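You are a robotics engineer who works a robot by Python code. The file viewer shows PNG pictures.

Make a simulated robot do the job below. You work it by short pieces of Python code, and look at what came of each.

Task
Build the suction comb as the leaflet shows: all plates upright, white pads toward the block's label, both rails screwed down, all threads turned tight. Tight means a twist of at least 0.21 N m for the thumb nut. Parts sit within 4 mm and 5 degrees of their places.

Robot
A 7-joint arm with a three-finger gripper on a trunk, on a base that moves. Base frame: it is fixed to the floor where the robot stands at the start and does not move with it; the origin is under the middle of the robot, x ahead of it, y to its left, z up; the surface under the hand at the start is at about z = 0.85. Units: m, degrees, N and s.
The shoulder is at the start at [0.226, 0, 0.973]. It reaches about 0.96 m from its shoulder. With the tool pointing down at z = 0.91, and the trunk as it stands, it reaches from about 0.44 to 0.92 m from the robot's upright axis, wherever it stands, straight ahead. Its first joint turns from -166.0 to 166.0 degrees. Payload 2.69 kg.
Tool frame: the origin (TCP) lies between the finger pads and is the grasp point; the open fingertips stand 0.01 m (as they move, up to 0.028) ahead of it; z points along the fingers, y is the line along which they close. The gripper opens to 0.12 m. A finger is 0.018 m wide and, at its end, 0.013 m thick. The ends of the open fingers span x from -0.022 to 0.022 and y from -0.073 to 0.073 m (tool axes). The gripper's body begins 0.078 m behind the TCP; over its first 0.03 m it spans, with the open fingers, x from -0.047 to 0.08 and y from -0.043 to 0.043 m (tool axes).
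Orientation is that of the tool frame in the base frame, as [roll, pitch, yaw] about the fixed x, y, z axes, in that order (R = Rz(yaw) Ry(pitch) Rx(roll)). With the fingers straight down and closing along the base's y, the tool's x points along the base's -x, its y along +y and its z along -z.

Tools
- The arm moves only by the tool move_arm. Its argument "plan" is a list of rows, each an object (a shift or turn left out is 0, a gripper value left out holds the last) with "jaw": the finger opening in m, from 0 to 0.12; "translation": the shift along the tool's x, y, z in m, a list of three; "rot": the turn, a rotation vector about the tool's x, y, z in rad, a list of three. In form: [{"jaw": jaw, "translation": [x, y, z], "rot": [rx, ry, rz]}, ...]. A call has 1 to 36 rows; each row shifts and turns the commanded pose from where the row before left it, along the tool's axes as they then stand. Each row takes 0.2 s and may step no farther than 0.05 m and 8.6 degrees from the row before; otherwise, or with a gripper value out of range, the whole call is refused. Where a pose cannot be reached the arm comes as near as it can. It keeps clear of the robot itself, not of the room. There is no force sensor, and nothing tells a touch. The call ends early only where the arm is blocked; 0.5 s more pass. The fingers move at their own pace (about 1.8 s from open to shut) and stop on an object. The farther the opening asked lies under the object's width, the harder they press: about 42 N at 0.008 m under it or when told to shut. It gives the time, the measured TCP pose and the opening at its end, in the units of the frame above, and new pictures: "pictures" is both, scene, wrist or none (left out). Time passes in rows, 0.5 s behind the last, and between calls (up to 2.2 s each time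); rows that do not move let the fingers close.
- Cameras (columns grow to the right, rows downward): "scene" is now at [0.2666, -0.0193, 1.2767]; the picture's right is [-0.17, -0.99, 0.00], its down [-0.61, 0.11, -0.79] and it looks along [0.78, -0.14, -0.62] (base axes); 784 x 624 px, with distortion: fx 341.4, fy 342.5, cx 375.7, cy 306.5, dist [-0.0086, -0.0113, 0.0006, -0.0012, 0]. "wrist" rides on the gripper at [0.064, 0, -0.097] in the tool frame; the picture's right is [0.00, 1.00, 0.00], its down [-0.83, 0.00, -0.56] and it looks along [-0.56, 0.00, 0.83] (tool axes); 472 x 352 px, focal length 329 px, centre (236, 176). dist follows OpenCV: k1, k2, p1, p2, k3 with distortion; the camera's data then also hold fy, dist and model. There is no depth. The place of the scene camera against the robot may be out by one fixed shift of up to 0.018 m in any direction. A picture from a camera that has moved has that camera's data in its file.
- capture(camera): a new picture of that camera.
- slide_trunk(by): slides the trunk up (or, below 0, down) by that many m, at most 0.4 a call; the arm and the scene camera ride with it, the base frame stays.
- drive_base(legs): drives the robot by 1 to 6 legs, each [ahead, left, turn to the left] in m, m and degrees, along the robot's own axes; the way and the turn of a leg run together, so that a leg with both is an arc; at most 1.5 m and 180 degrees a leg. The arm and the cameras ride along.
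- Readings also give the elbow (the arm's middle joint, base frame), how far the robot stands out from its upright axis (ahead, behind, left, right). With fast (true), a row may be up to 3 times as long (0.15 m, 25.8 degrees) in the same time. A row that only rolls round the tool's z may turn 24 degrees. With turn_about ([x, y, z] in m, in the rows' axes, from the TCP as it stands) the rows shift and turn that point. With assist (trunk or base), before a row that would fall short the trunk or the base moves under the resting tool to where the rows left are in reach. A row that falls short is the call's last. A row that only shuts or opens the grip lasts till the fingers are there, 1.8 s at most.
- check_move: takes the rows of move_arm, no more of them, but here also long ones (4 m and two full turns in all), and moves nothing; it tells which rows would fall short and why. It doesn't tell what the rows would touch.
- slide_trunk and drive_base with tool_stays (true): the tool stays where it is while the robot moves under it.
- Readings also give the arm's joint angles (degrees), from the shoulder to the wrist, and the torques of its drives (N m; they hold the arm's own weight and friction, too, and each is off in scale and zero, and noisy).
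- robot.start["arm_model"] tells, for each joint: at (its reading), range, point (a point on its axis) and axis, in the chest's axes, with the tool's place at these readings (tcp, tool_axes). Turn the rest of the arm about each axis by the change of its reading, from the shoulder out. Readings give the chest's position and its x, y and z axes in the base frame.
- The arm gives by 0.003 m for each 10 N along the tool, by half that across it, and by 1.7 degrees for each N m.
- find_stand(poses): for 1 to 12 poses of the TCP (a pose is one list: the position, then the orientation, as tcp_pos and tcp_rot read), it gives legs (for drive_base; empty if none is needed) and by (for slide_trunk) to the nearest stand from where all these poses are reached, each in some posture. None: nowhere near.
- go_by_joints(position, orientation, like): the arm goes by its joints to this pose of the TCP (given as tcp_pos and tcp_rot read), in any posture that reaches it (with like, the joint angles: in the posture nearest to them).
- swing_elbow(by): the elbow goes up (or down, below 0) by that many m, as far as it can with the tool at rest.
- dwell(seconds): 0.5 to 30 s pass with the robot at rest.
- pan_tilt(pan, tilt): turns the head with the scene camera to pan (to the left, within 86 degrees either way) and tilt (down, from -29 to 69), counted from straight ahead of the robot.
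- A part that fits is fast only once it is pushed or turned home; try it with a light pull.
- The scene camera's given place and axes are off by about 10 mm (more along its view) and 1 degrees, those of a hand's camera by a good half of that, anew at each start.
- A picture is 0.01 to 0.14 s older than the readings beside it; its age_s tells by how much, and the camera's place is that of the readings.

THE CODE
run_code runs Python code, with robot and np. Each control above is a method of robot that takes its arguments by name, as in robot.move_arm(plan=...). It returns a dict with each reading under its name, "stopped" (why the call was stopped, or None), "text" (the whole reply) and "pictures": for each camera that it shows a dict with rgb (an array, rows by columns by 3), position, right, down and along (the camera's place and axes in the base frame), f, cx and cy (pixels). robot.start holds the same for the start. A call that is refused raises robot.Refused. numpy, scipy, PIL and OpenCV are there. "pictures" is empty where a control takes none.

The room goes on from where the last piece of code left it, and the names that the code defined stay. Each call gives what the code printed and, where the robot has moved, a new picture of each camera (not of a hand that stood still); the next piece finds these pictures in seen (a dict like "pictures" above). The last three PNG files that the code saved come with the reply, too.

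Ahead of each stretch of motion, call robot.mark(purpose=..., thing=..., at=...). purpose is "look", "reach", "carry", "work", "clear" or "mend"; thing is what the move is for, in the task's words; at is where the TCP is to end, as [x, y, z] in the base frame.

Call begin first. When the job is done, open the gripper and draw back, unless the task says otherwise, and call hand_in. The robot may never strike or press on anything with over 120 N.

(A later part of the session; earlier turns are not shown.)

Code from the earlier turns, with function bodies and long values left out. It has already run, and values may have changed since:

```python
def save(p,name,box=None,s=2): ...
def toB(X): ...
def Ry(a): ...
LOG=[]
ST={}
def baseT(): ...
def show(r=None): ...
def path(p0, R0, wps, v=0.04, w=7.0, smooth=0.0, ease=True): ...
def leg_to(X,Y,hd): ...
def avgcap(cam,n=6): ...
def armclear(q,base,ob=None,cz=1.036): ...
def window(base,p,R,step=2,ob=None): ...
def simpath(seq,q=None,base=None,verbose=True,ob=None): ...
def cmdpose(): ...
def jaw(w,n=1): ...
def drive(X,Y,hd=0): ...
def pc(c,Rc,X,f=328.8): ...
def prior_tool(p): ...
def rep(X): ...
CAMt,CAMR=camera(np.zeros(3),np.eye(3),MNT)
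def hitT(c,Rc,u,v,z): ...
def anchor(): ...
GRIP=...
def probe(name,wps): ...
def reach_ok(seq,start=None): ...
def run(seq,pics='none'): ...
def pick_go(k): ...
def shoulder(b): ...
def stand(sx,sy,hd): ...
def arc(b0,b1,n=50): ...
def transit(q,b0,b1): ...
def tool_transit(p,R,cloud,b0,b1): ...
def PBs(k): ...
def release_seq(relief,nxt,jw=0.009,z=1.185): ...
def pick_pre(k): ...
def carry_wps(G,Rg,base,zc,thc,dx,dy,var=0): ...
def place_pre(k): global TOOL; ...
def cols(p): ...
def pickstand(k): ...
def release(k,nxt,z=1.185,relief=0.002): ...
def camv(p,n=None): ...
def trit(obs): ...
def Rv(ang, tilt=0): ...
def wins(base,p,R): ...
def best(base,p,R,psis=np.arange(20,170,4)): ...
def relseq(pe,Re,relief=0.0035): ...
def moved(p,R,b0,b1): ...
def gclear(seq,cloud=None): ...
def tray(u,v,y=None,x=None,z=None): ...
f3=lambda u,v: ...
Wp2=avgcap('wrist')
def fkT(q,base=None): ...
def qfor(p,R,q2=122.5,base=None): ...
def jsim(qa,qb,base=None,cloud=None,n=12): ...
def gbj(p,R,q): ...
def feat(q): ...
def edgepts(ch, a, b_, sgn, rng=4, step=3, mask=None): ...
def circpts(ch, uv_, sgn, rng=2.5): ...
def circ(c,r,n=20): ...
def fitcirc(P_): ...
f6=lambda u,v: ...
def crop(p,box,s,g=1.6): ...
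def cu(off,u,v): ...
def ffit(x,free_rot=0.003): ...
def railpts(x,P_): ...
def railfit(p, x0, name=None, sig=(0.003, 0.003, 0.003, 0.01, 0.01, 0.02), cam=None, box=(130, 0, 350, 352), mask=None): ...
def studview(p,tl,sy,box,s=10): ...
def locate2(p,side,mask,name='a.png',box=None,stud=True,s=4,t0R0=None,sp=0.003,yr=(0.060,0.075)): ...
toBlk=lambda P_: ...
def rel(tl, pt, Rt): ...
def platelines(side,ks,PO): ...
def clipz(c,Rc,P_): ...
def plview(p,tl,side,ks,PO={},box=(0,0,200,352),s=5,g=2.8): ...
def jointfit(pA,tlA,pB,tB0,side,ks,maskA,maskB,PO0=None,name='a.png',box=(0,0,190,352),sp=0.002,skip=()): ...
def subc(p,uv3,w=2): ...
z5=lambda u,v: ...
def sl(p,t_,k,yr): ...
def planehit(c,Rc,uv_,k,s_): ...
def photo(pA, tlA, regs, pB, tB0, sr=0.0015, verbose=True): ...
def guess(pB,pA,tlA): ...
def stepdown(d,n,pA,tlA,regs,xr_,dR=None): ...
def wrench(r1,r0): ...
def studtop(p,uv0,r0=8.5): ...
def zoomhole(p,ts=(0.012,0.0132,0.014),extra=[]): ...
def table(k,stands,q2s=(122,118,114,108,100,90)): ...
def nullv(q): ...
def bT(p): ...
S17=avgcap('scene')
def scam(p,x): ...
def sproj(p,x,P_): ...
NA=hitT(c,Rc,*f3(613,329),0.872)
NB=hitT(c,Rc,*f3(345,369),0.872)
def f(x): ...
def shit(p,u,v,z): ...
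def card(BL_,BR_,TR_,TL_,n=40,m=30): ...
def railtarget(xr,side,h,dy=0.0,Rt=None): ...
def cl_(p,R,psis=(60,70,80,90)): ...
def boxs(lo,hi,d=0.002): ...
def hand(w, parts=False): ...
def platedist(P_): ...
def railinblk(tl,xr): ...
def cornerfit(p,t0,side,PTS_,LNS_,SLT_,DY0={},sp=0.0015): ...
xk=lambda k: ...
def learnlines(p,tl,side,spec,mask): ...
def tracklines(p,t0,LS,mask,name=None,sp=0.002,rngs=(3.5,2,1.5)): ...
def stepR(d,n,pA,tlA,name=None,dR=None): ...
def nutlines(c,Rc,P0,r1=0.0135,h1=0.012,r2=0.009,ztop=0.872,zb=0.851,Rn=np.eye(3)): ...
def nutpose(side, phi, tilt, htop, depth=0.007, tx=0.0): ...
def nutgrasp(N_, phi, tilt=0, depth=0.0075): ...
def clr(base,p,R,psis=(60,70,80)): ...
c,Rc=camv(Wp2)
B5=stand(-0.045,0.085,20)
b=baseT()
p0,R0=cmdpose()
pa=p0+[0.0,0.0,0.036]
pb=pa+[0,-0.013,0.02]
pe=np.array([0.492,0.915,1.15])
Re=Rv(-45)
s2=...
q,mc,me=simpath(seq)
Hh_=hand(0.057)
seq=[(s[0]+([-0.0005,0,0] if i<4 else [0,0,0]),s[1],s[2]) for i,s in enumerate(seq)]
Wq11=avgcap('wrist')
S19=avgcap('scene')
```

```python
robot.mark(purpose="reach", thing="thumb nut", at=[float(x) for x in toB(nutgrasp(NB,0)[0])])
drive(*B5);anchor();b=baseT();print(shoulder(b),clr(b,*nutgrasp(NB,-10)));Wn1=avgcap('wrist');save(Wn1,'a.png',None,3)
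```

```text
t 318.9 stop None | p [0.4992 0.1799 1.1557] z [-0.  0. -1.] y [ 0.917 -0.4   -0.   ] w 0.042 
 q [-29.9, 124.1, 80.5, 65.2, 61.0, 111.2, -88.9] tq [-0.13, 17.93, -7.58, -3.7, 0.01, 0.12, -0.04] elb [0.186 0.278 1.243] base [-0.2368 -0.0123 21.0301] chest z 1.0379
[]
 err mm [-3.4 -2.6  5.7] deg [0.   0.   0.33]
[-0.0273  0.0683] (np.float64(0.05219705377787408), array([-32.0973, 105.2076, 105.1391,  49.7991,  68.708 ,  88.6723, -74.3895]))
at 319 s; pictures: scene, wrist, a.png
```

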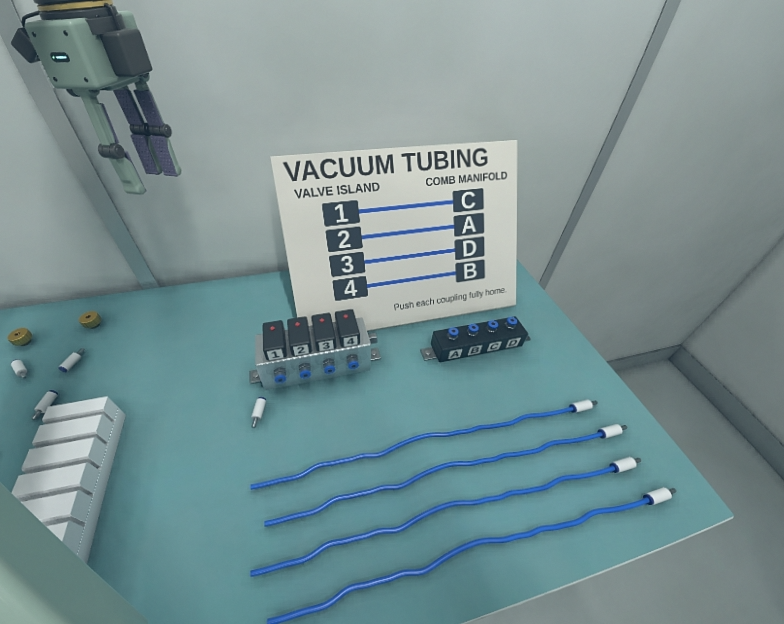

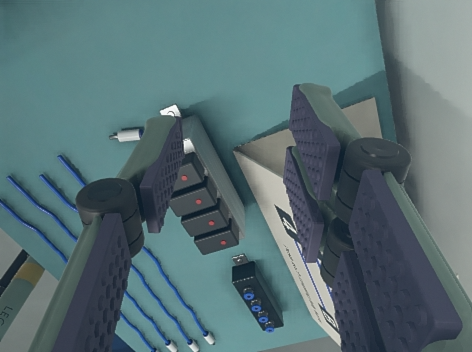

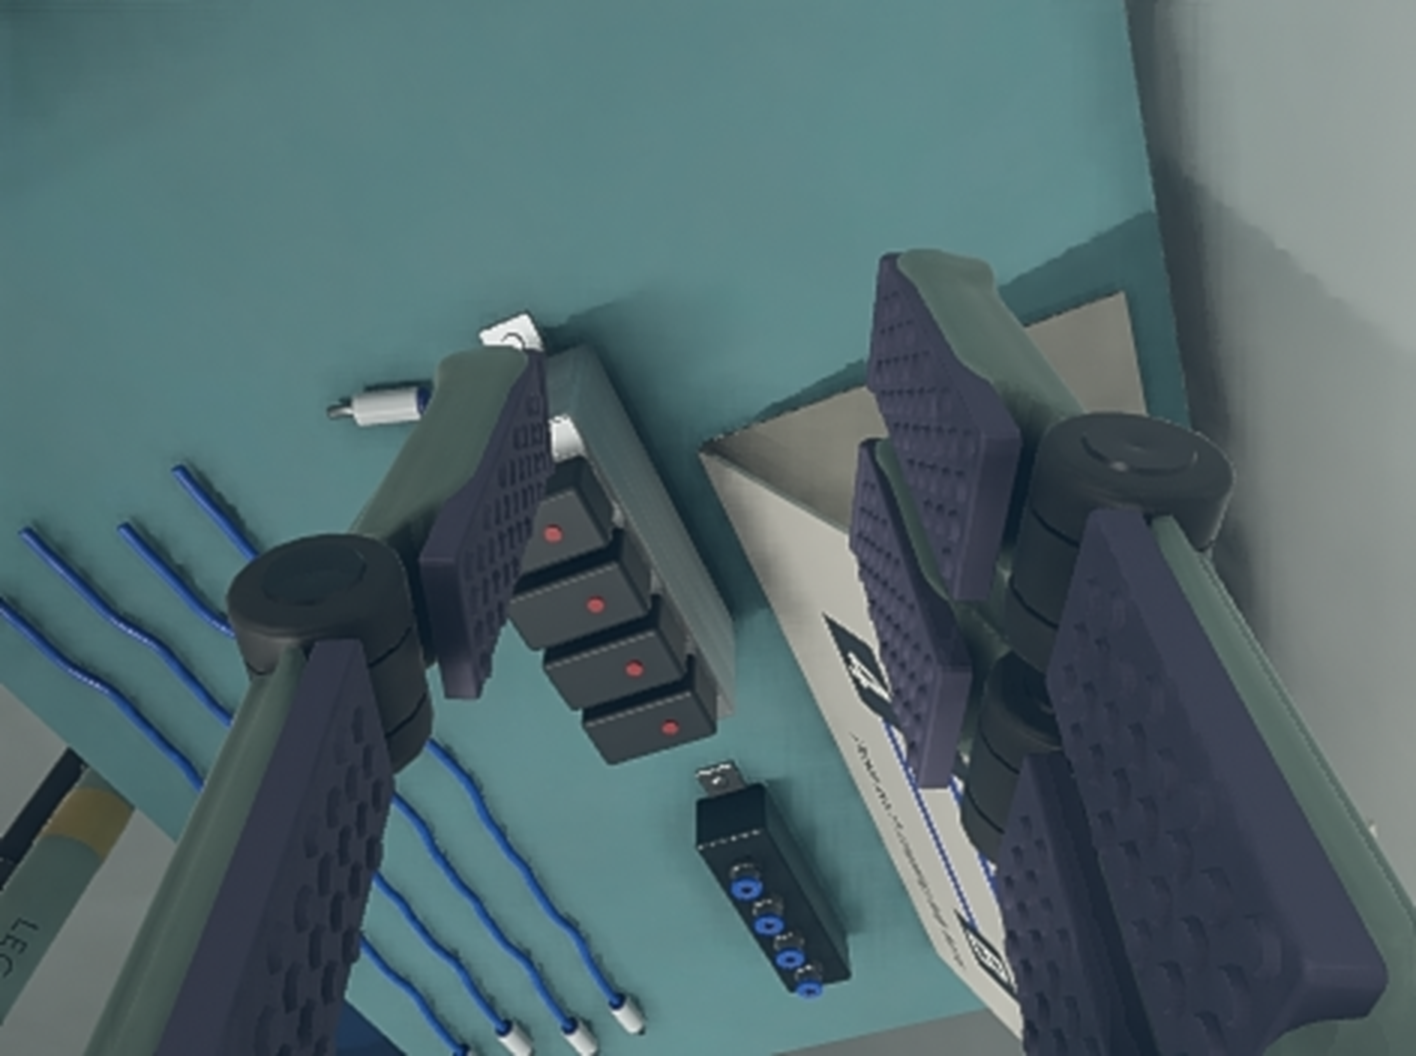

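```python
pg,Rg=nutgrasp(NB,0);p0,R0=cmdpose();ph=pg+[0,0,0.028]
seq=path(p0,R0,[(ph+[-0.008,-0.015,0.035],Rg),(ph,Rg)],0.04,7,0.7);simpath(seq);print(gclear(seq))
run(seq);print(armclear(ST['q'],baseT())[0]);Wn2=avgcap('wrist');save(Wn2,'a.png',(130,40,350,240),6)
```

```text
0 [0.503 0.193 1.142] [-32. 123.  81.  66.  62. 110. -89.] err 0.0000 E [0.182 0.285 1.237] [0.186 0.161 0.188 0.175]
1 [0.51  0.218 1.116] [-33. 121.  83.  67.  63. 108. -90.] err 0.0000 E [0.18  0.297 1.225] [0.173 0.148 0.171 0.169]
2 [0.517 0.243 1.091] [-34. 119.  84.  67.  65. 106. -90.] err 0.0000 E [0.18  0.307 1.213] [0.16  0.136 0.154 0.169]
3 [0.525 0.269 1.066] [-35. 117.  86.  66.  67. 104. -90.] err 0.0000 E [0.18  0.315 1.2  ] [0.148 0.125 0.136 0.175]
4 [0.532 0.294 1.04 ] [-36. 114.  88.  64.  68. 102. -90.] err 0.0000 E [0.182 0.322 1.186] [0.137 0.115 0.118 0.186]
5 [0.539 0.319 1.015] [-35. 112.  90.  61.  70. 100. -89.] err 0.0000 E [0.186 0.327 1.172] [0.126 0.105 0.1   0.202]
6 [0.547 0.344 0.99 ] [-35. 110.  92.  58.  72.  99. -89.] err 0.0000 E [0.191 0.33  1.158] [0.116 0.095 0.083 0.219]
7 [0.554 0.369 0.964] [-34. 108.  94.  54.  73.  97. -88.] err 0.0000 E [0.199 0.33  1.142] [0.106 0.086 0.069 0.213]
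8 [0.561 0.389 0.935] [-33. 105.  96.  50.  75.  95. -86.] err 0.0000 E [0.207 0.329 1.125] [0.096 0.078 0.059 0.214]
9 [0.565 0.396 0.918] [-32. 103.  96.  48.  76.  94. -85.] err 0.0000 E [0.212 0.328 1.116] [0.092 0.075 0.057 0.216]
0.11834877306350397
t 321.3 stop None | p [0.5645 0.3971 0.9199] z [-0.005  0.004 -1.   ] y [ 1.    -0.003 -0.005] w 0.042 
 q [-31.4, 103.7, 96.8, 47.4, 75.4, 94.7, -84.5] tq [-0.31, 24.7, -7.16, -1.87, 0.04, 0.01, -0.05] elb [0.213 0.33  1.117] base [-0.2369 -0.012  21.0301] chest z 1.0377
 err mm [-0.7  1.5  1.4] deg [ 0.2   0.3  -0.17] rows 10 []
[0.0937 0.0767 0.0601 0.2195]
at 321 s; pictures: scene, wrist, a.png
```

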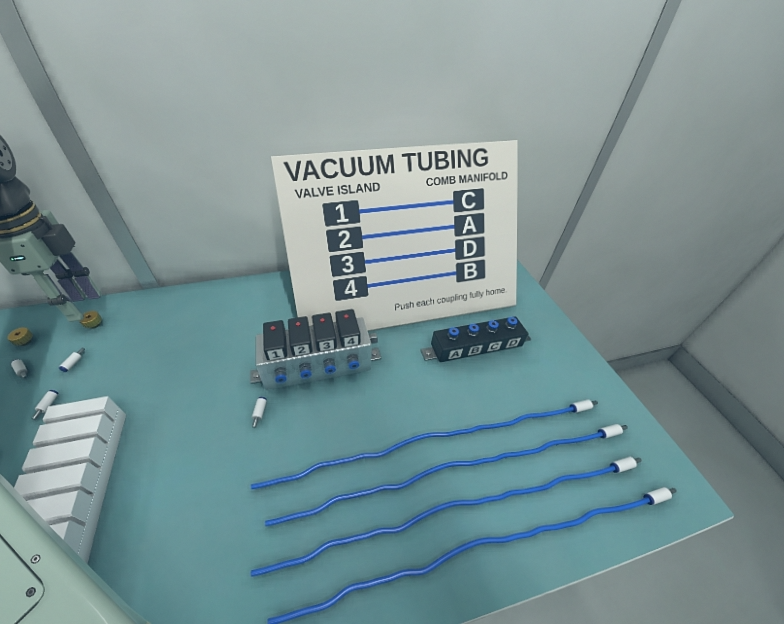

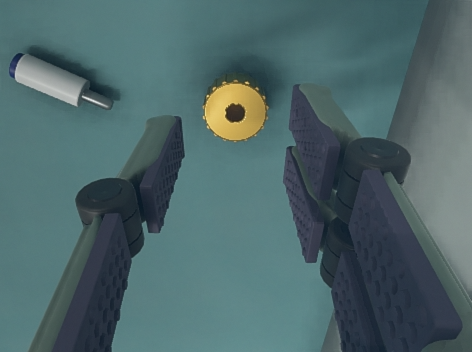

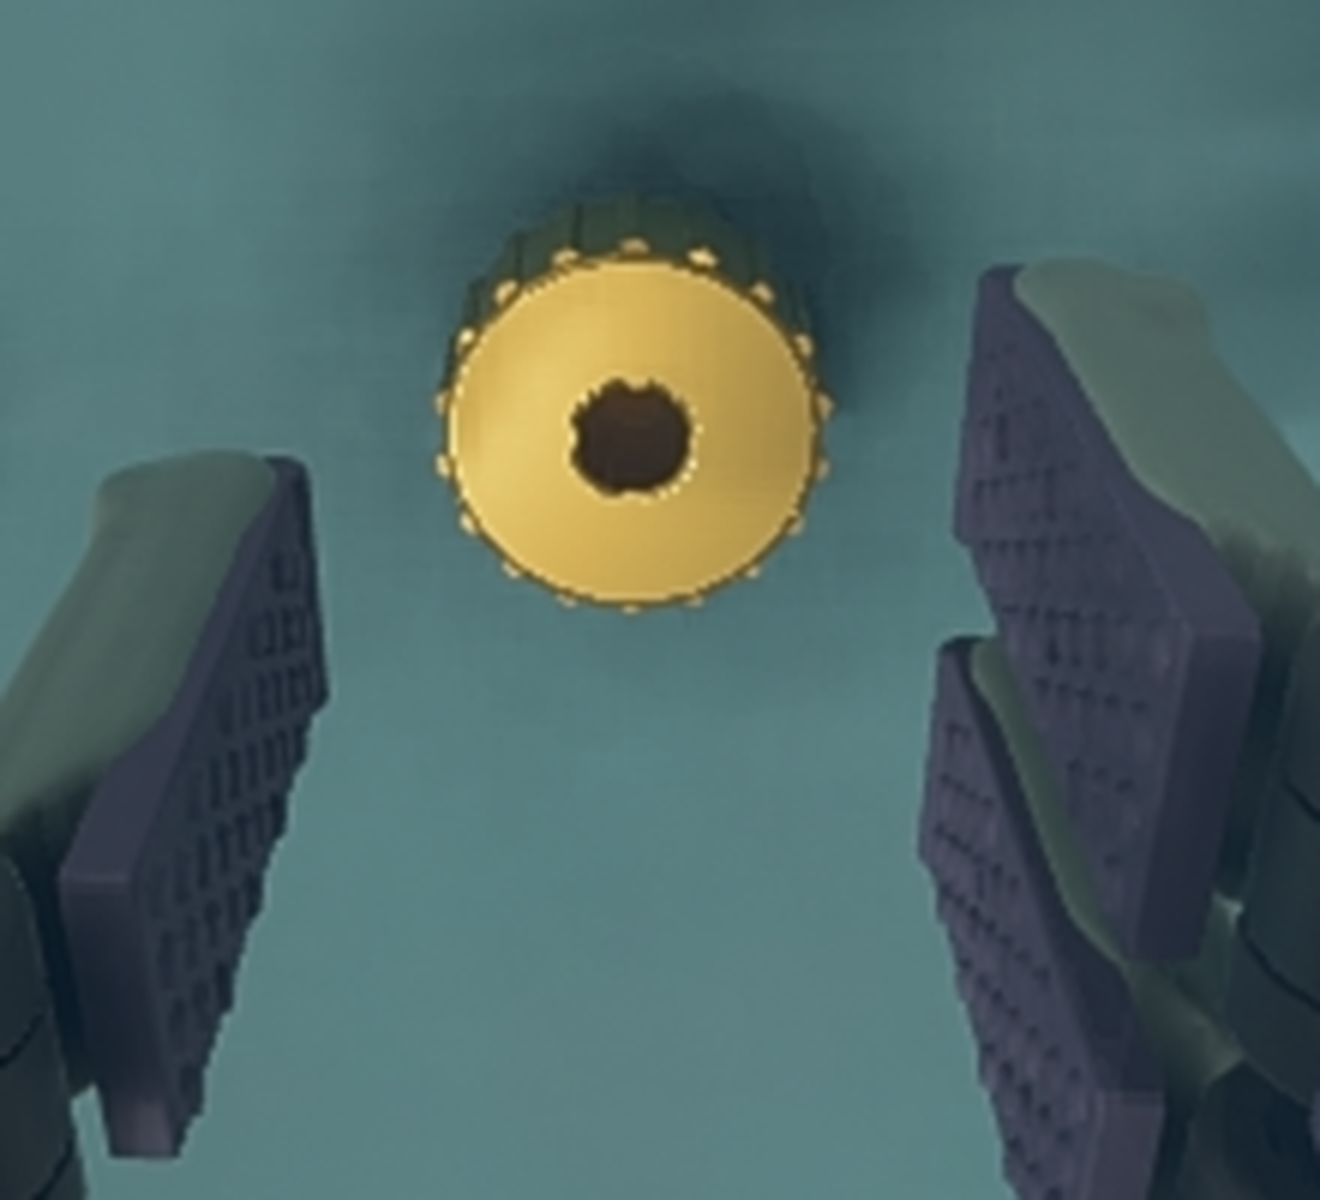

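```python
def nutedge(p,P0,r,Rn=np.eye(3),n=72,rng=3,mask=None):
    img=p['rgb'].astype(float);ch=img[...,0];u0=pc(CAMt,CAMR,circ([0,0,0],r,n)@Rn.T+P0)
    return circpts(ch,u0,-1,rng)
t,R=prior_tool(Wn2);P0=(np.r_[NB[:2],0.872]-t)@R;print(P0)
u_=circpts(Wn2['rgb'][...,0].astype(float),np.array([130+632.5/6-.5,40+432.5/6-.5])+circ([0,0,0],1,72)[:,:2]*[30.5,28.5],-1,2.5);UN2=u_
c,Rc=camv(Wn2)
for z in (0.870,0.872,0.874):
    P_=np.array([hitT(c,Rc,*u,z) for u in u_]);c0,r_=fitcirc(P_);print(z,c0.round(4),round(2*r_,4),(np.linalg.norm(P_[:,:2]-c0,axis=1)-r_).std().round(5),((np.r_[c0,z]-t)@R*1000).round(2))
P_=np.array([hitT(c,Rc,*u,0.872) for u in u_]);NBm=np.r_[fitcirc(P_)[0],0.872]
pg,Rg=nutgrasp(NBm,0,depth=0.008);pc_,Rc_=rel((t,R),pg,Rg);p0,R0=cmdpose();print((pc_-p0)*1000)
run(path(p0,R0,[(pc_,Rc_)],0.015,7));Wn3=avgcap('wrist');save(Wn3,'a.png',(130,40,350,240),6)
```

```text
[-0.0001 -0.0001  0.0481]
0.87 [0.5646 0.3977] 0.0283 0.00033 [ 1.15 -0.3  50.1 ]
0.872 [0.5646 0.3986] 0.0279 0.00033 [ 2.01 -0.31 48.1 ]
0.874 [0.5646 0.3994] 0.0275 0.00033 [ 2.86 -0.32 46.1 ]
[ -0.1453   1.2976 -30.0921]
t 323.2 stop None | p [0.5658 0.3979 0.8901] z [ 0.002 -0.007 -1.   ] y [ 1.    -0.003  0.002] w 0.042 
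 q [-32.6, 101.5, 97.3, 49.7, 76.1, 91.8, -85.3] tq [-0.19, 24.04, -7.61, -1.72, 0.01, 0.0, -0.04] elb [0.21  0.334 1.104] base [-0.2369 -0.012  21.0301] chest z 1.0377
 err mm [0.7 0.9 1.7] deg [-0.29  0.19 -0.36] rows 4 []
at 323 s; pictures: scene, wrist, a.png
```

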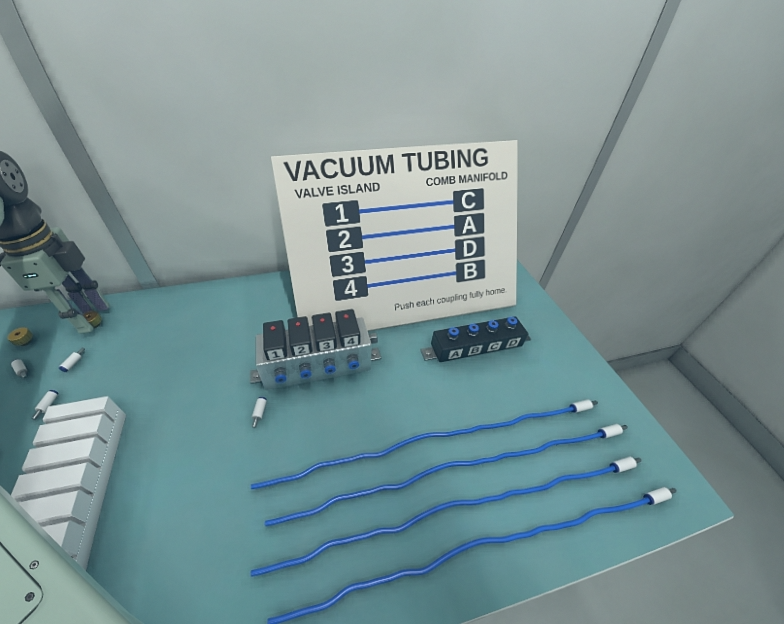

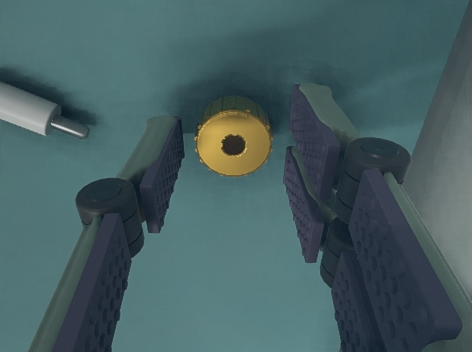

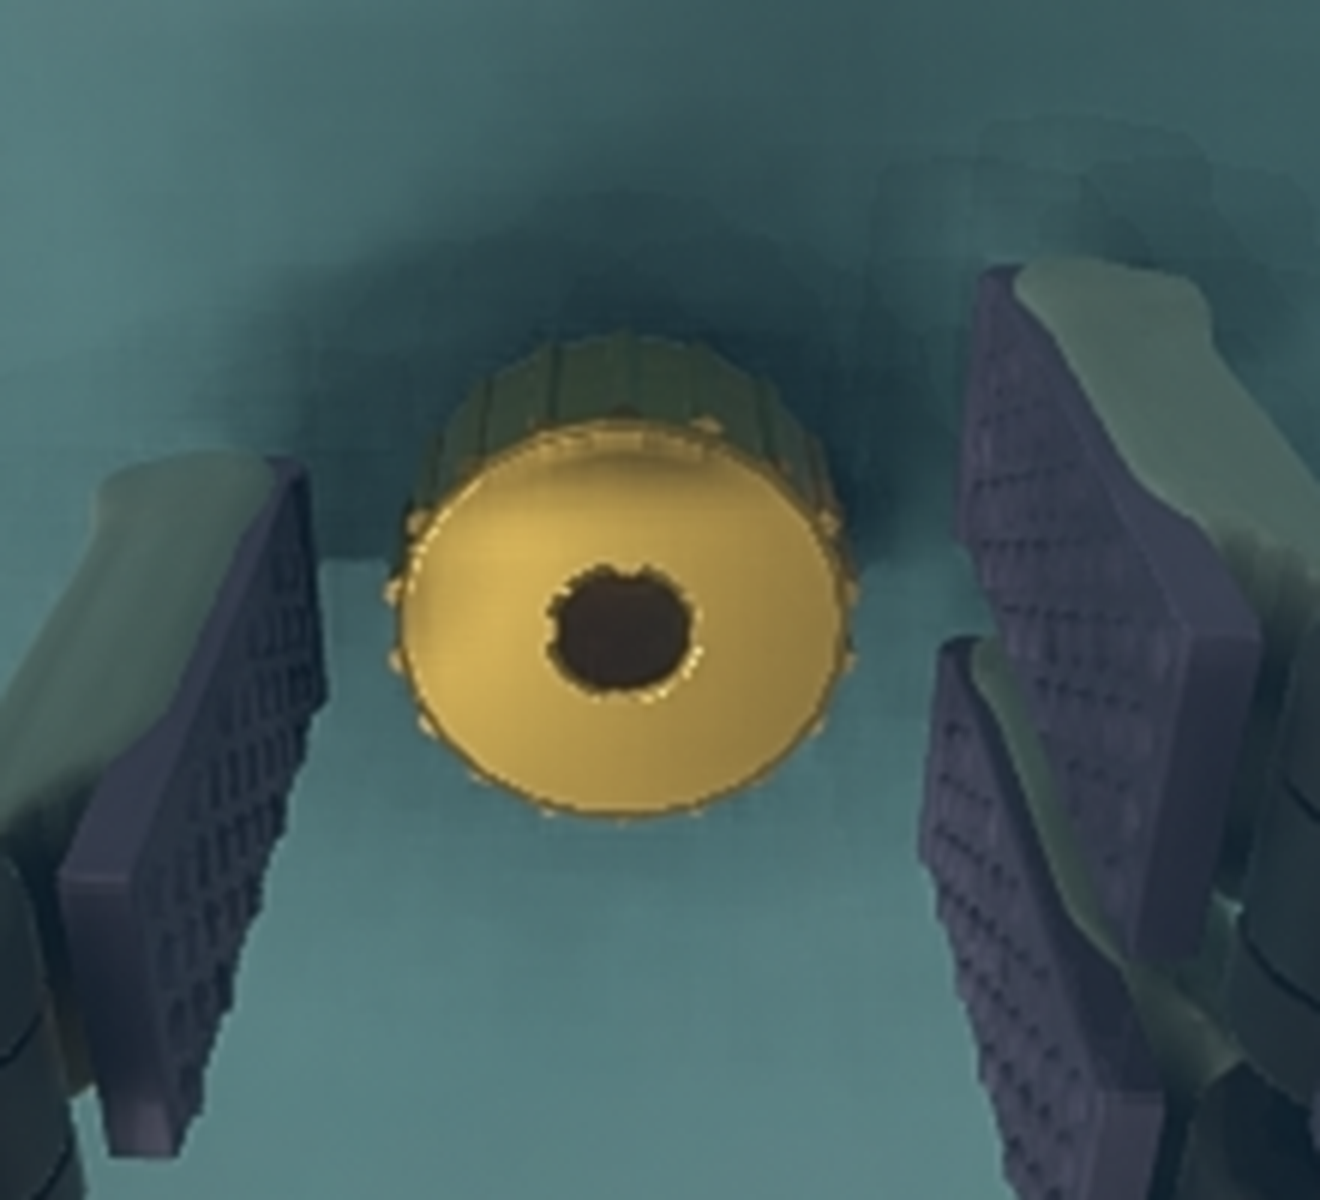

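```python
import inspect
show()
print({k:(v if k not in('text','pictures') else None) for k,v in LOG[-1].items()})
```

```text
t 323.2 stop None | p [0.5658 0.3979 0.8901] z [ 0.002 -0.007 -1.   ] y [ 1.    -0.003  0.002] w 0.042 
 q [-32.6, 101.5, 97.3, 49.7, 76.1, 91.8, -85.3] tq [-0.19, 24.04, -7.61, -1.72, 0.01, 0.0, -0.04] elb [0.21  0.334 1.104] base [-0.2369 -0.012  21.0301] chest z 1.0377
{'stopped': None, 'text': None, 'time': 323.2, 'tcp_pos': [0.9833, -0.2794, 0.8901], 'tcp_rot': [179.9, 0.4, 36.7], 'width': 0.042, 'joint angles': [-32.6, 101.5, 97.3, 49.7, 76.1, 91.8, -85.3], 'joint torques': [-0.19, 24.04, -7.61, -1.72, 0.01, 0.0, -0.04], 'elbow': [0.7189, -0.0333, 1.1044], "joints allow a turn about the tool's z of": [250.0, -90.0], 'trunk travel left (down, up)': [-0.615, -0.002], 'robot x, y, heading': [0.1738, 0.1168, -32.1], 'stands out': [0.946, 0.306, 0.306, 0.306], 'chest position': [0.2801, 0.0535, 1.0377], 'chest axes': [[0.848, -0.5301, 0.0], [0.5301, 0.848, 0.0], [0.0, 0.0, 1.0]], 'head pan, tilt': [-34.9, 45.0]}
at 323 s; pictures: none, as the robot has not moved
```

```python
Wn=avgcap('wrist',4);save(Wn,'w.png',s=3)
Sn=avgcap('scene',3);save(Sn,'s.png',s=2)
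```

```text
at 323 s; pictures: w.png, s.png
```

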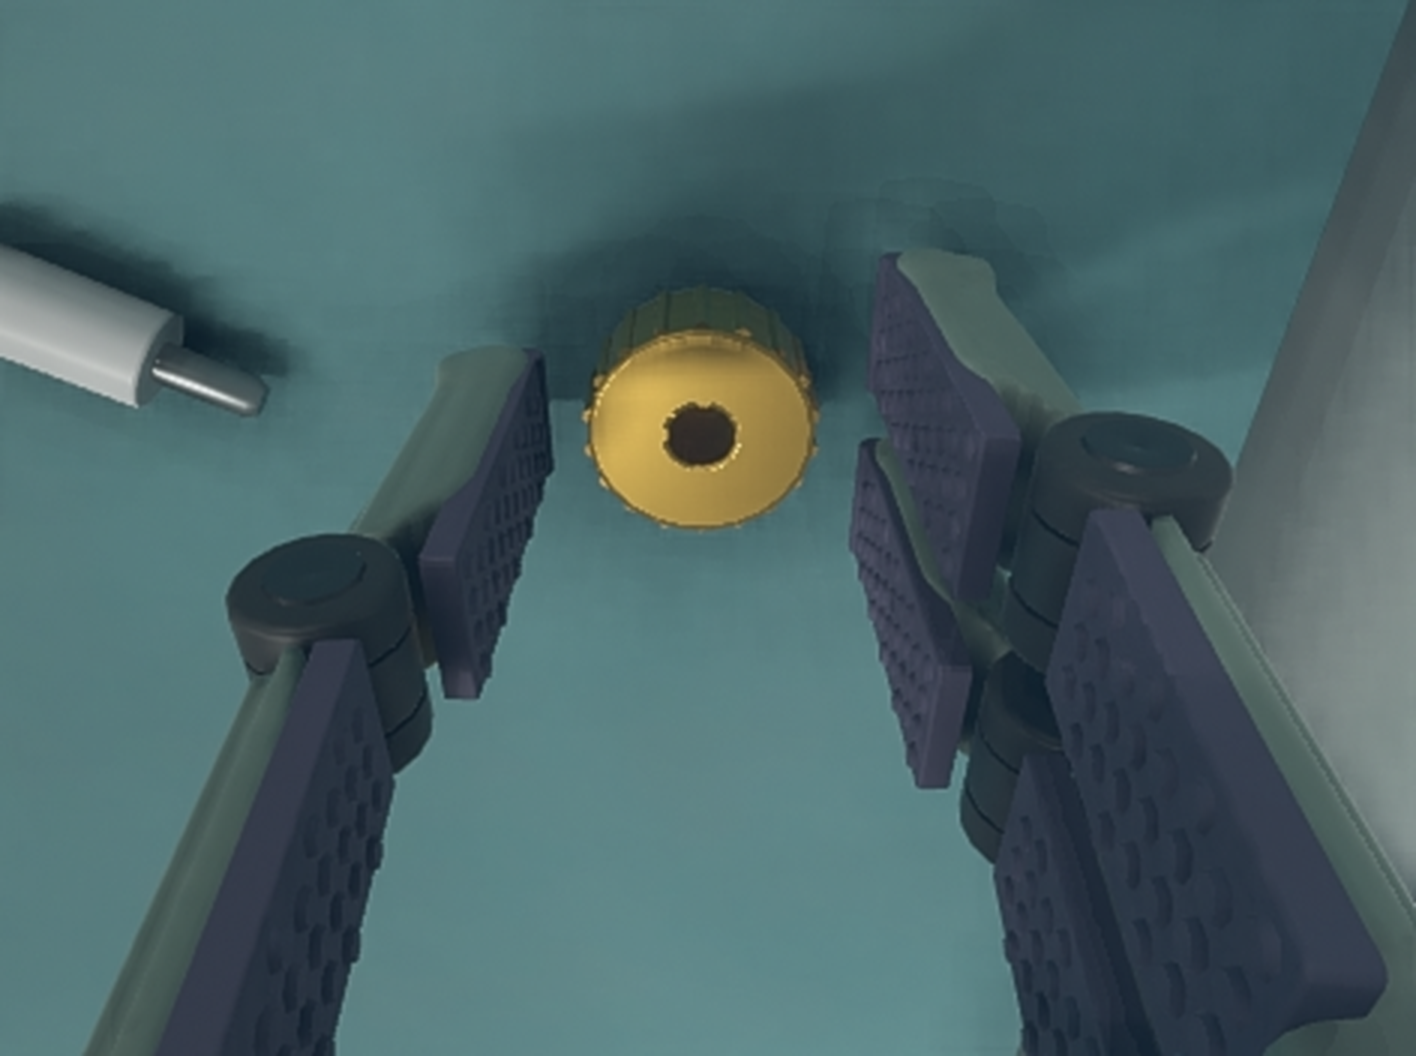

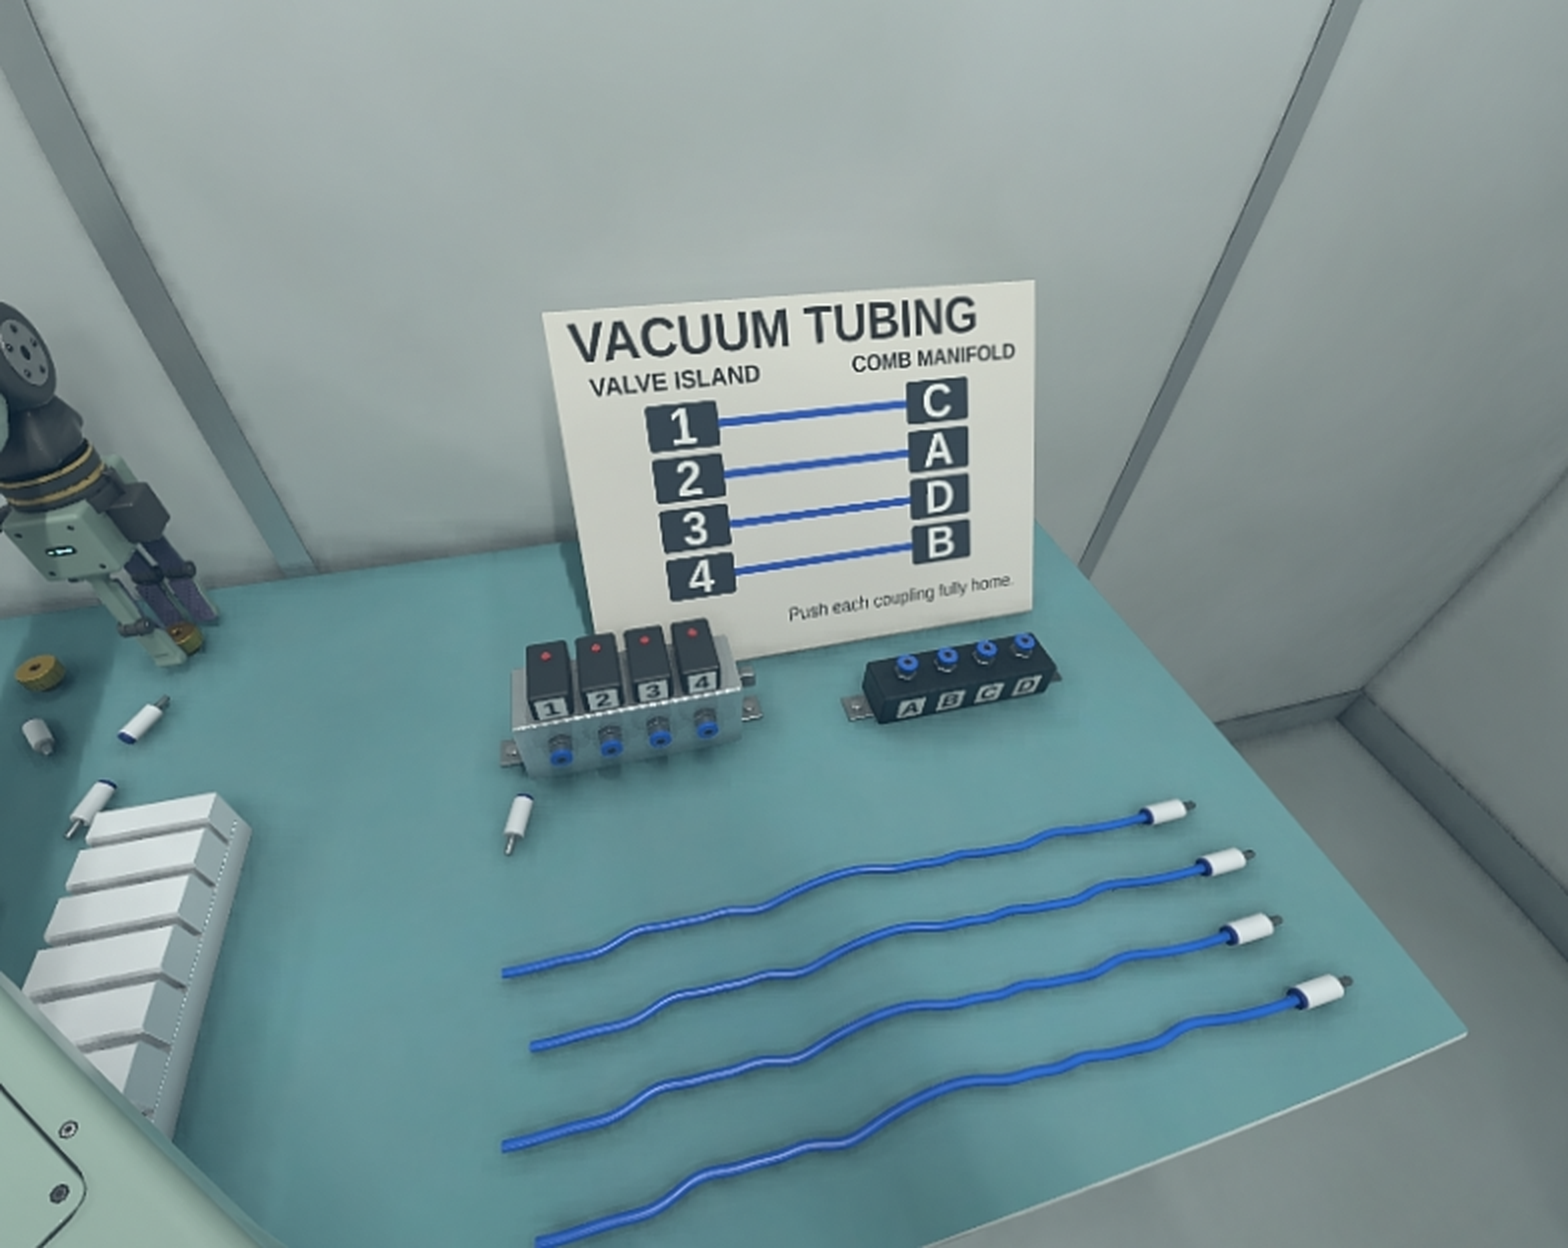

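```python
jaw(0.020)
Wn4=avgcap('wrist',5);save(Wn4,'w.png',box=(140,60,340,240),s=6)
for z in (0.016,0.018,0.020):
    u_=nutedge(Wn4,np.array([0.0008,-0.0004,z]),0.014)
    P_=np.array([tray(*u,z=z) for u in u_]);print(z,len(u_),np.array(fitcirc(P_)[0])*1000,fitcirc(P_)[1]*2000)
```

```text
t 324.2 stop None | p [0.5658 0.398  0.89  ] z [ 0.004 -0.007 -1.   ] y [1.    0.006 0.003] w 0.0292 
 q [-32.6, 101.5, 97.4, 49.7, 76.1, 91.7, -85.8] tq [0.13, 24.35, -7.76, -2.13, -0.07, 0.12, 0.0] elb [0.21  0.334 1.104] base [-0.2369 -0.012  21.0301] chest z 1.0377
0.016 72 [ 1.9044 -0.2641] 27.594001692768934
0.018 72 [ 1.337  -0.1788] 27.91167943890077
0.02 72 [ 0.3194 -0.181 ] 28.525372982046573
at 324 s; pictures: scene, wrist, w.png
```

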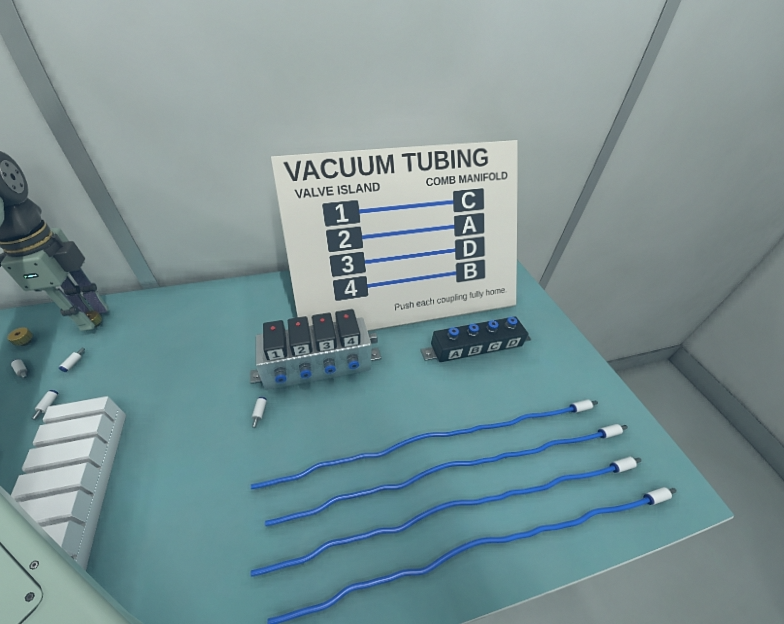

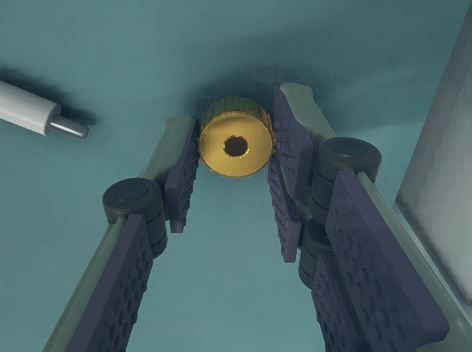

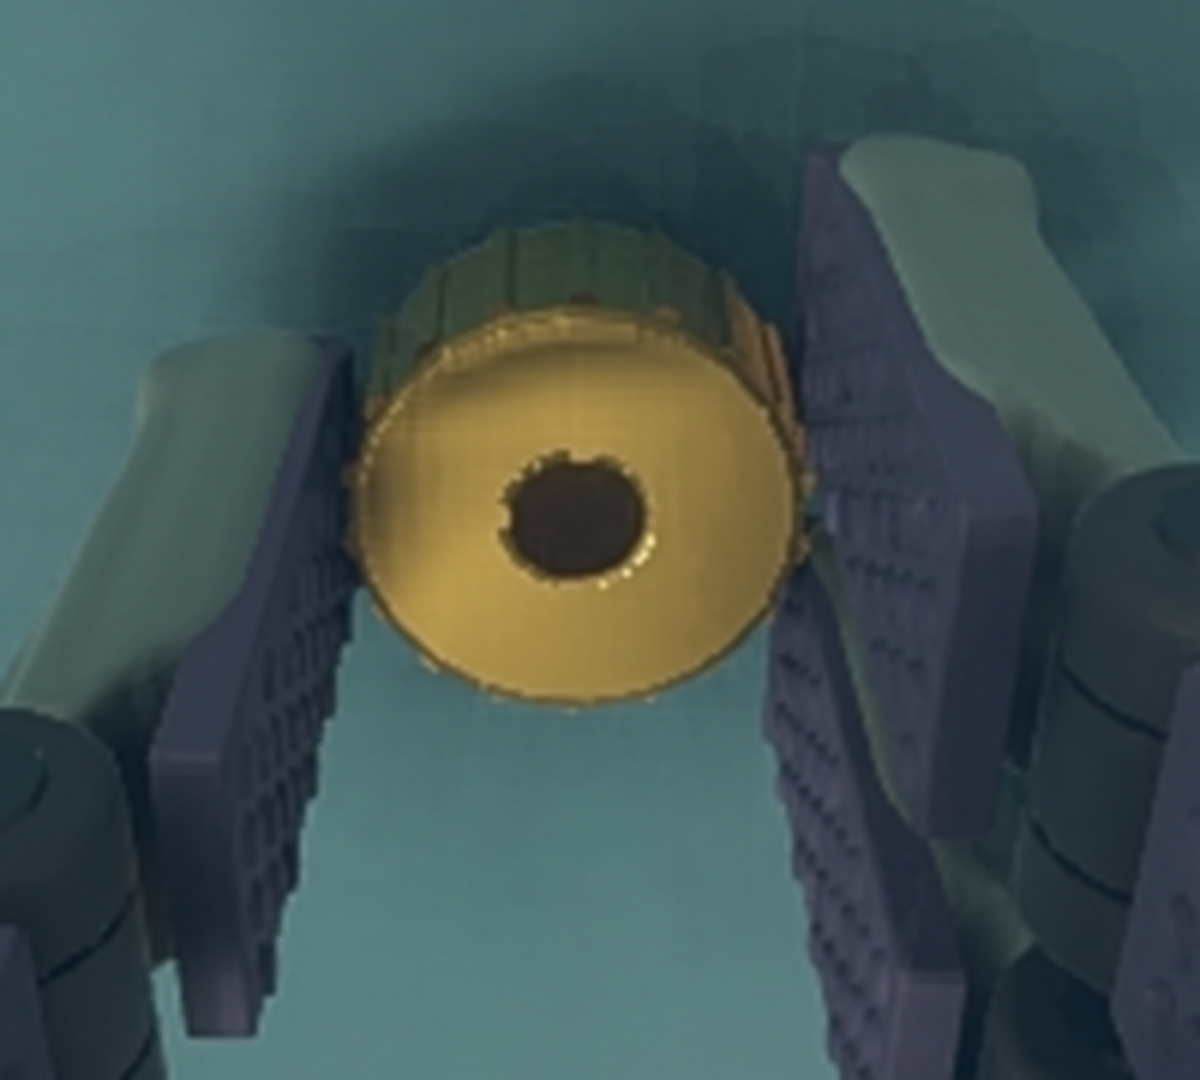

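```python
p0,R0=cmdpose();print(p0,R0.round(3));b0=baseT();B4=[-0.264,1.005,0]
for pe in ([0.49,0.23,1.15],[0.47,0.21,1.15],[0.47,0.17,1.15],[0.47,0.25,1.15]):
    Re=Rv(21)
    seq=path(p0,R0,[(p0+[0,0,0.04],R0),(np.array([0.54,0.35,1.04]),Rv(8)),(np.array(pe),Re)],v=0.04,smooth=1.0)
    q,mc,me=simpath(seq,verbose=False)
    pe2,Re2=moved(pe,Re,b0,B4)
    print(pe,len(seq),q.round(0),round(mc,3),round(me,4),'g',round(gclear(seq),3),'transit',transit(q,b0,B4).round(3),round(tool_transit(np.array(pe),Re,GRIP,b0,B4),3),'end',pe2.round(3),Re2[:,1].round(2))
print(leg_to(*B4))
```

```text
[0.5651 0.397  0.8884] [[-0.003  1.     0.005]
 [ 1.     0.003 -0.002]
 [-0.002  0.005 -1.   ]]
[0.49, 0.23, 1.15] 10 [ -36.  124.   81.   65.   61.  110. -128.] 0.053 0.0 g 0.159 transit [0.094 0.069 0.097 0.185] 0.093 end [0.501 0.97  1.15 ] [ 1. -0.  0.]
[0.47, 0.21, 1.15] 10 [ -39.  124.   77.   72.   59.  110. -133.] 0.053 0.0 g 0.154 transit [0.103 0.078 0.104 0.196] 0.116 end [0.475 0.959 1.15 ] [ 1. -0.  0.]
[0.47, 0.17, 1.15] 11 [ -36.  124.   76.   75.   59.  110. -138.] 0.053 0.0 g 0.126 transit [0.098 0.073 0.101 0.191] 0.112 end [0.461 0.921 1.15 ] [ 1. -0.  0.]
[0.47, 0.25, 1.15] 10 [ -41.  124.   79.   69.   60.  110. -127.] 0.053 0.0 g 0.18 transit [0.108 0.082 0.106 0.18 ] 0.082 end [0.49  0.996 1.15 ] [ 1. -0.  0.]
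[0.15980385399858524, 1.0105176371406723, -21.030102354155986]
at 324 s; pictures: none, as the robot has not moved
```

```python
pe=np.array([0.47,0.19,1.15]);Re=Rv(21)
seq=path(p0,R0,[(p0+[0,0,0.04],R0),(np.array([0.54,0.35,1.04]),Rv(8)),(pe,Re)],v=0.04,smooth=1.0)
robot.mark(purpose='carry',thing='thumb nut',at=[float(x) for x in toB(pe)])
run(seq)
print('transit',transit(ST['q'],baseT(),B4).round(3))
Wn5=avgcap('wrist',3);save(Wn5,'w.png',box=(140,60,340,240),s=4)
```

```text
t 326.8 stop None | p [0.4699 0.1893 1.1522] z [-0.003  0.004 -1.   ] y [ 0.935  0.356 -0.002] w 0.0292 
 q [-36.4, 124.0, 76.4, 73.0, 59.4, 110.7, -136.2] tq [0.35, 16.26, -7.98, -4.21, -0.12, 0.22, 0.02] elb [0.158 0.299 1.244] base [-0.2369 -0.012  21.0301] chest z 1.0372
 err mm [-0.1 -0.7  2.2] deg [ 0.24  0.2  -0.17] rows 11 []
transit [0.099 0.073 0.102 0.196]
at 327 s; pictures: scene, wrist, w.png
```

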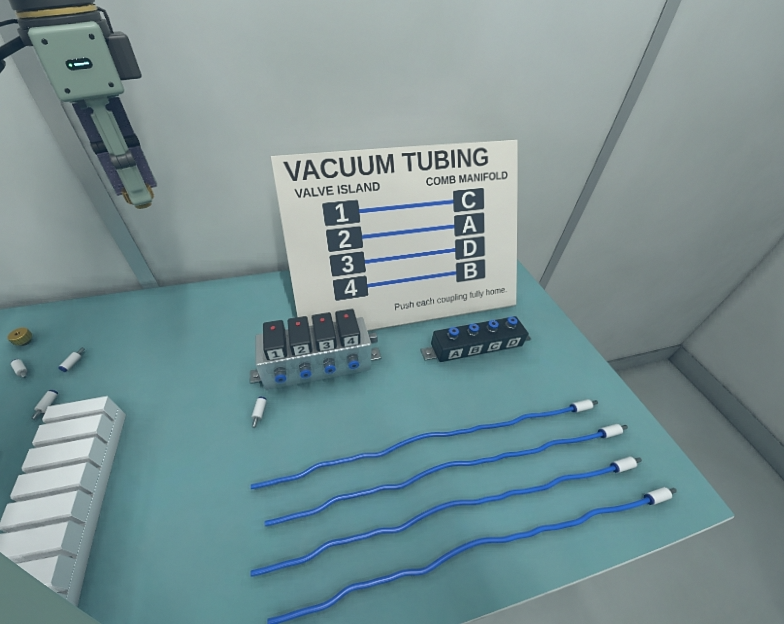

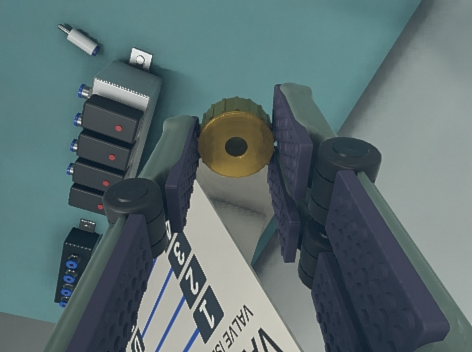

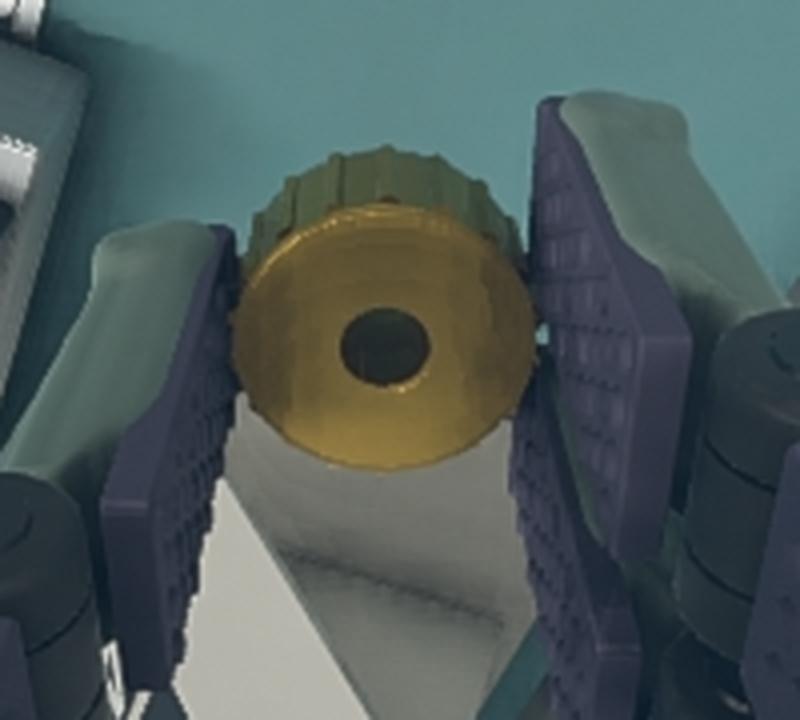

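```python
Sn5=avgcap('scene',4)
pe2,Re2=moved(*cmdpose(),baseT(),B4)
robot.mark(purpose='carry',thing='thumb nut',at=[float(x) for x in toB(pe2)])
drive(*B4);anchor();print(cmdpose());print(shoulder(baseT()))
```

```text
t 334.9 stop None | p [0.4627 0.949  1.1518] z [-0.004  0.002 -1.   ] y [ 1.     0.006 -0.003] w 0.0292 
 q [-36.3, 124.0, 76.5, 72.8, 59.5, 110.7, -136.0] tq [0.32, 16.86, -8.4, -4.06, -0.17, 0.16, 0.0] elb [0.208 1.166 1.245] base [-0.2741  1.0138  0.2301] chest z 1.037
[]
 err mm [ 4.3 -2.7  1.8] deg [0.1  0.2  0.13]
(array([0.4621, 0.9494, 1.1518]), array([[-0.0053,  1.    , -0.0039],
       [ 1.    ,  0.0053,  0.0025],
       [ 0.0025, -0.0039, -1.    ]]))
[-0.0496  1.0147]
at 335 s; pictures: scene, wrist
```

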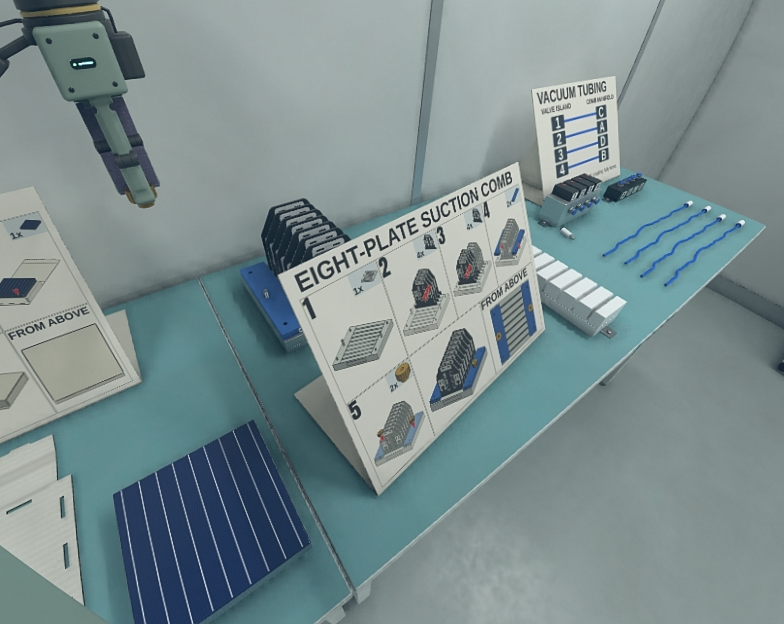

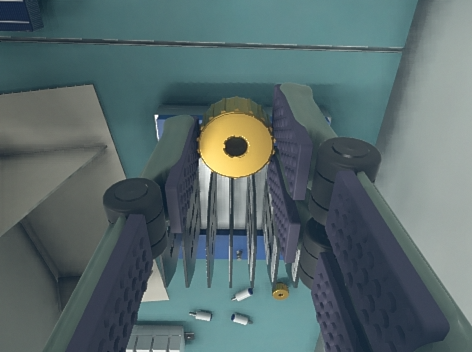

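```python
b=baseT()
for tilt in (0,1,2,3):
    p,R=nutpose(-1,0,tilt,0.049)
    print(tilt,p.round(4),clr(b,p,R)[0].round(4),clr(B4,p,R)[0].round(4),clr(b,p,R)[1].round(0))
p0,R0=cmdpose()
ph,Rh=nutpose(-1,0,1.0,0.0282+0.021+0.018,depth=0.008)
seq=path(p0,R0,[(np.array([0.50,0.84,1.15]),Rv(0)),(np.array([0.46,0.70,1.085]),Rv(0)),(np.array([0.46,0.64,1.055]),Rv(0)),(np.array([0.466,0.635,1.01]),Rh),(ph,Rh)],v=0.04,smooth=1.0)
simpath(seq)
H=hand(0.030)
print([round(platedist(H@s[1].T+s[0]).min(),4) for s in seq])
```

```text
0 [0.4717 0.6374 0.9503] 0.0254 0.0336 [   6.  111.  101.   59.   66.   92. -153.]
1 [0.4717 0.637  0.9503] 0.0216 0.0293 [   7.  111.  101.   58.   67.   93. -153.]
2 [0.4717 0.6366 0.9503] 0.0168 0.0249 [   8.  111.  101.   57.   67.   94. -153.]
3 [0.4717 0.6362 0.9503] 0.0119 0.0205 [   9.  111.  102.   56.   68.   95. -153.]
0 [0.469 0.931 1.151] [ -33.  124.   78.   70.   60.  111. -136.] err 0.0000 E [0.217 1.146 1.243] [0.207 0.237 0.218 0.217]
1 [0.481 0.894 1.151] [ -26.  124.   81.   64.   61.  111. -137.] err 0.0000 E [0.232 1.112 1.241] [0.187 0.204 0.196 0.232]
2 [0.492 0.857 1.149] [ -18.  123.   84.   59.   63.  111. -137.] err 0.0000 E [0.244 1.077 1.238] [0.161 0.17  0.171 0.25 ]
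3 [0.493 0.821 1.14 ] [ -13.  123.   86.   56.   64.  111. -139.] err 0.0000 E [0.252 1.051 1.233] [0.141 0.145 0.15  0.252]
4 [0.485 0.787 1.125] [ -10.  122.   87.   58.   64.  109. -143.] err 0.0000 E [0.257 1.034 1.228] [0.127 0.128 0.133 0.233]
5 [0.475 0.752 1.109] [  -7.  121.   88.   59.   64.  107. -146.] err 0.0000 E [0.261 1.017 1.222] [0.112 0.11  0.115 0.212]
6 [0.466 0.718 1.093] [  -3.  120.   89.   59.   65.  106. -149.] err 0.0000 E [0.264 0.996 1.215] [0.094 0.089 0.096 0.192]
7 [0.461 0.683 1.077] [   2.  118.   91.   56.   66.  105. -151.] err 0.0000 E [0.267 0.97  1.206] [0.07  0.063 0.074 0.175]
8 [0.461 0.654 1.055] [   7.  116.   93.   53.   67.  103. -152.] err 0.0000 E [0.268 0.944 1.194] [0.045 0.036 0.051 0.16 ]
9 [0.464 0.638 1.025] [   9.  114.   94.   53.   69.  101. -152.] err 0.0000 E [0.272 0.932 1.179] [0.028 0.02  0.034 0.147]
10 [0.469 0.636 0.987] [   8.  111.   96.   55.   70.   98. -153.] err 0.0000 E [0.28  0.935 1.162] [0.022 0.019 0.025 0.139]
11 [0.472 0.637 0.968] [   7.  110.   96.   57.   71.   97. -153.] err 0.0000 E [0.284 0.938 1.154] [0.022 0.022 0.024 0.138]
[np.float64(0.1752), np.float64(0.143), np.float64(0.1103), np.float64(0.1017), np.float64(0.0869), np.float64(0.071), np.float64(0.0549), np.float64(0.0381), np.float64(0.0316), np.float64(0.0296), np.float64(0.0163), np.float64(0.0155)]
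at 335 s; pictures: none, as the robot has not moved
```

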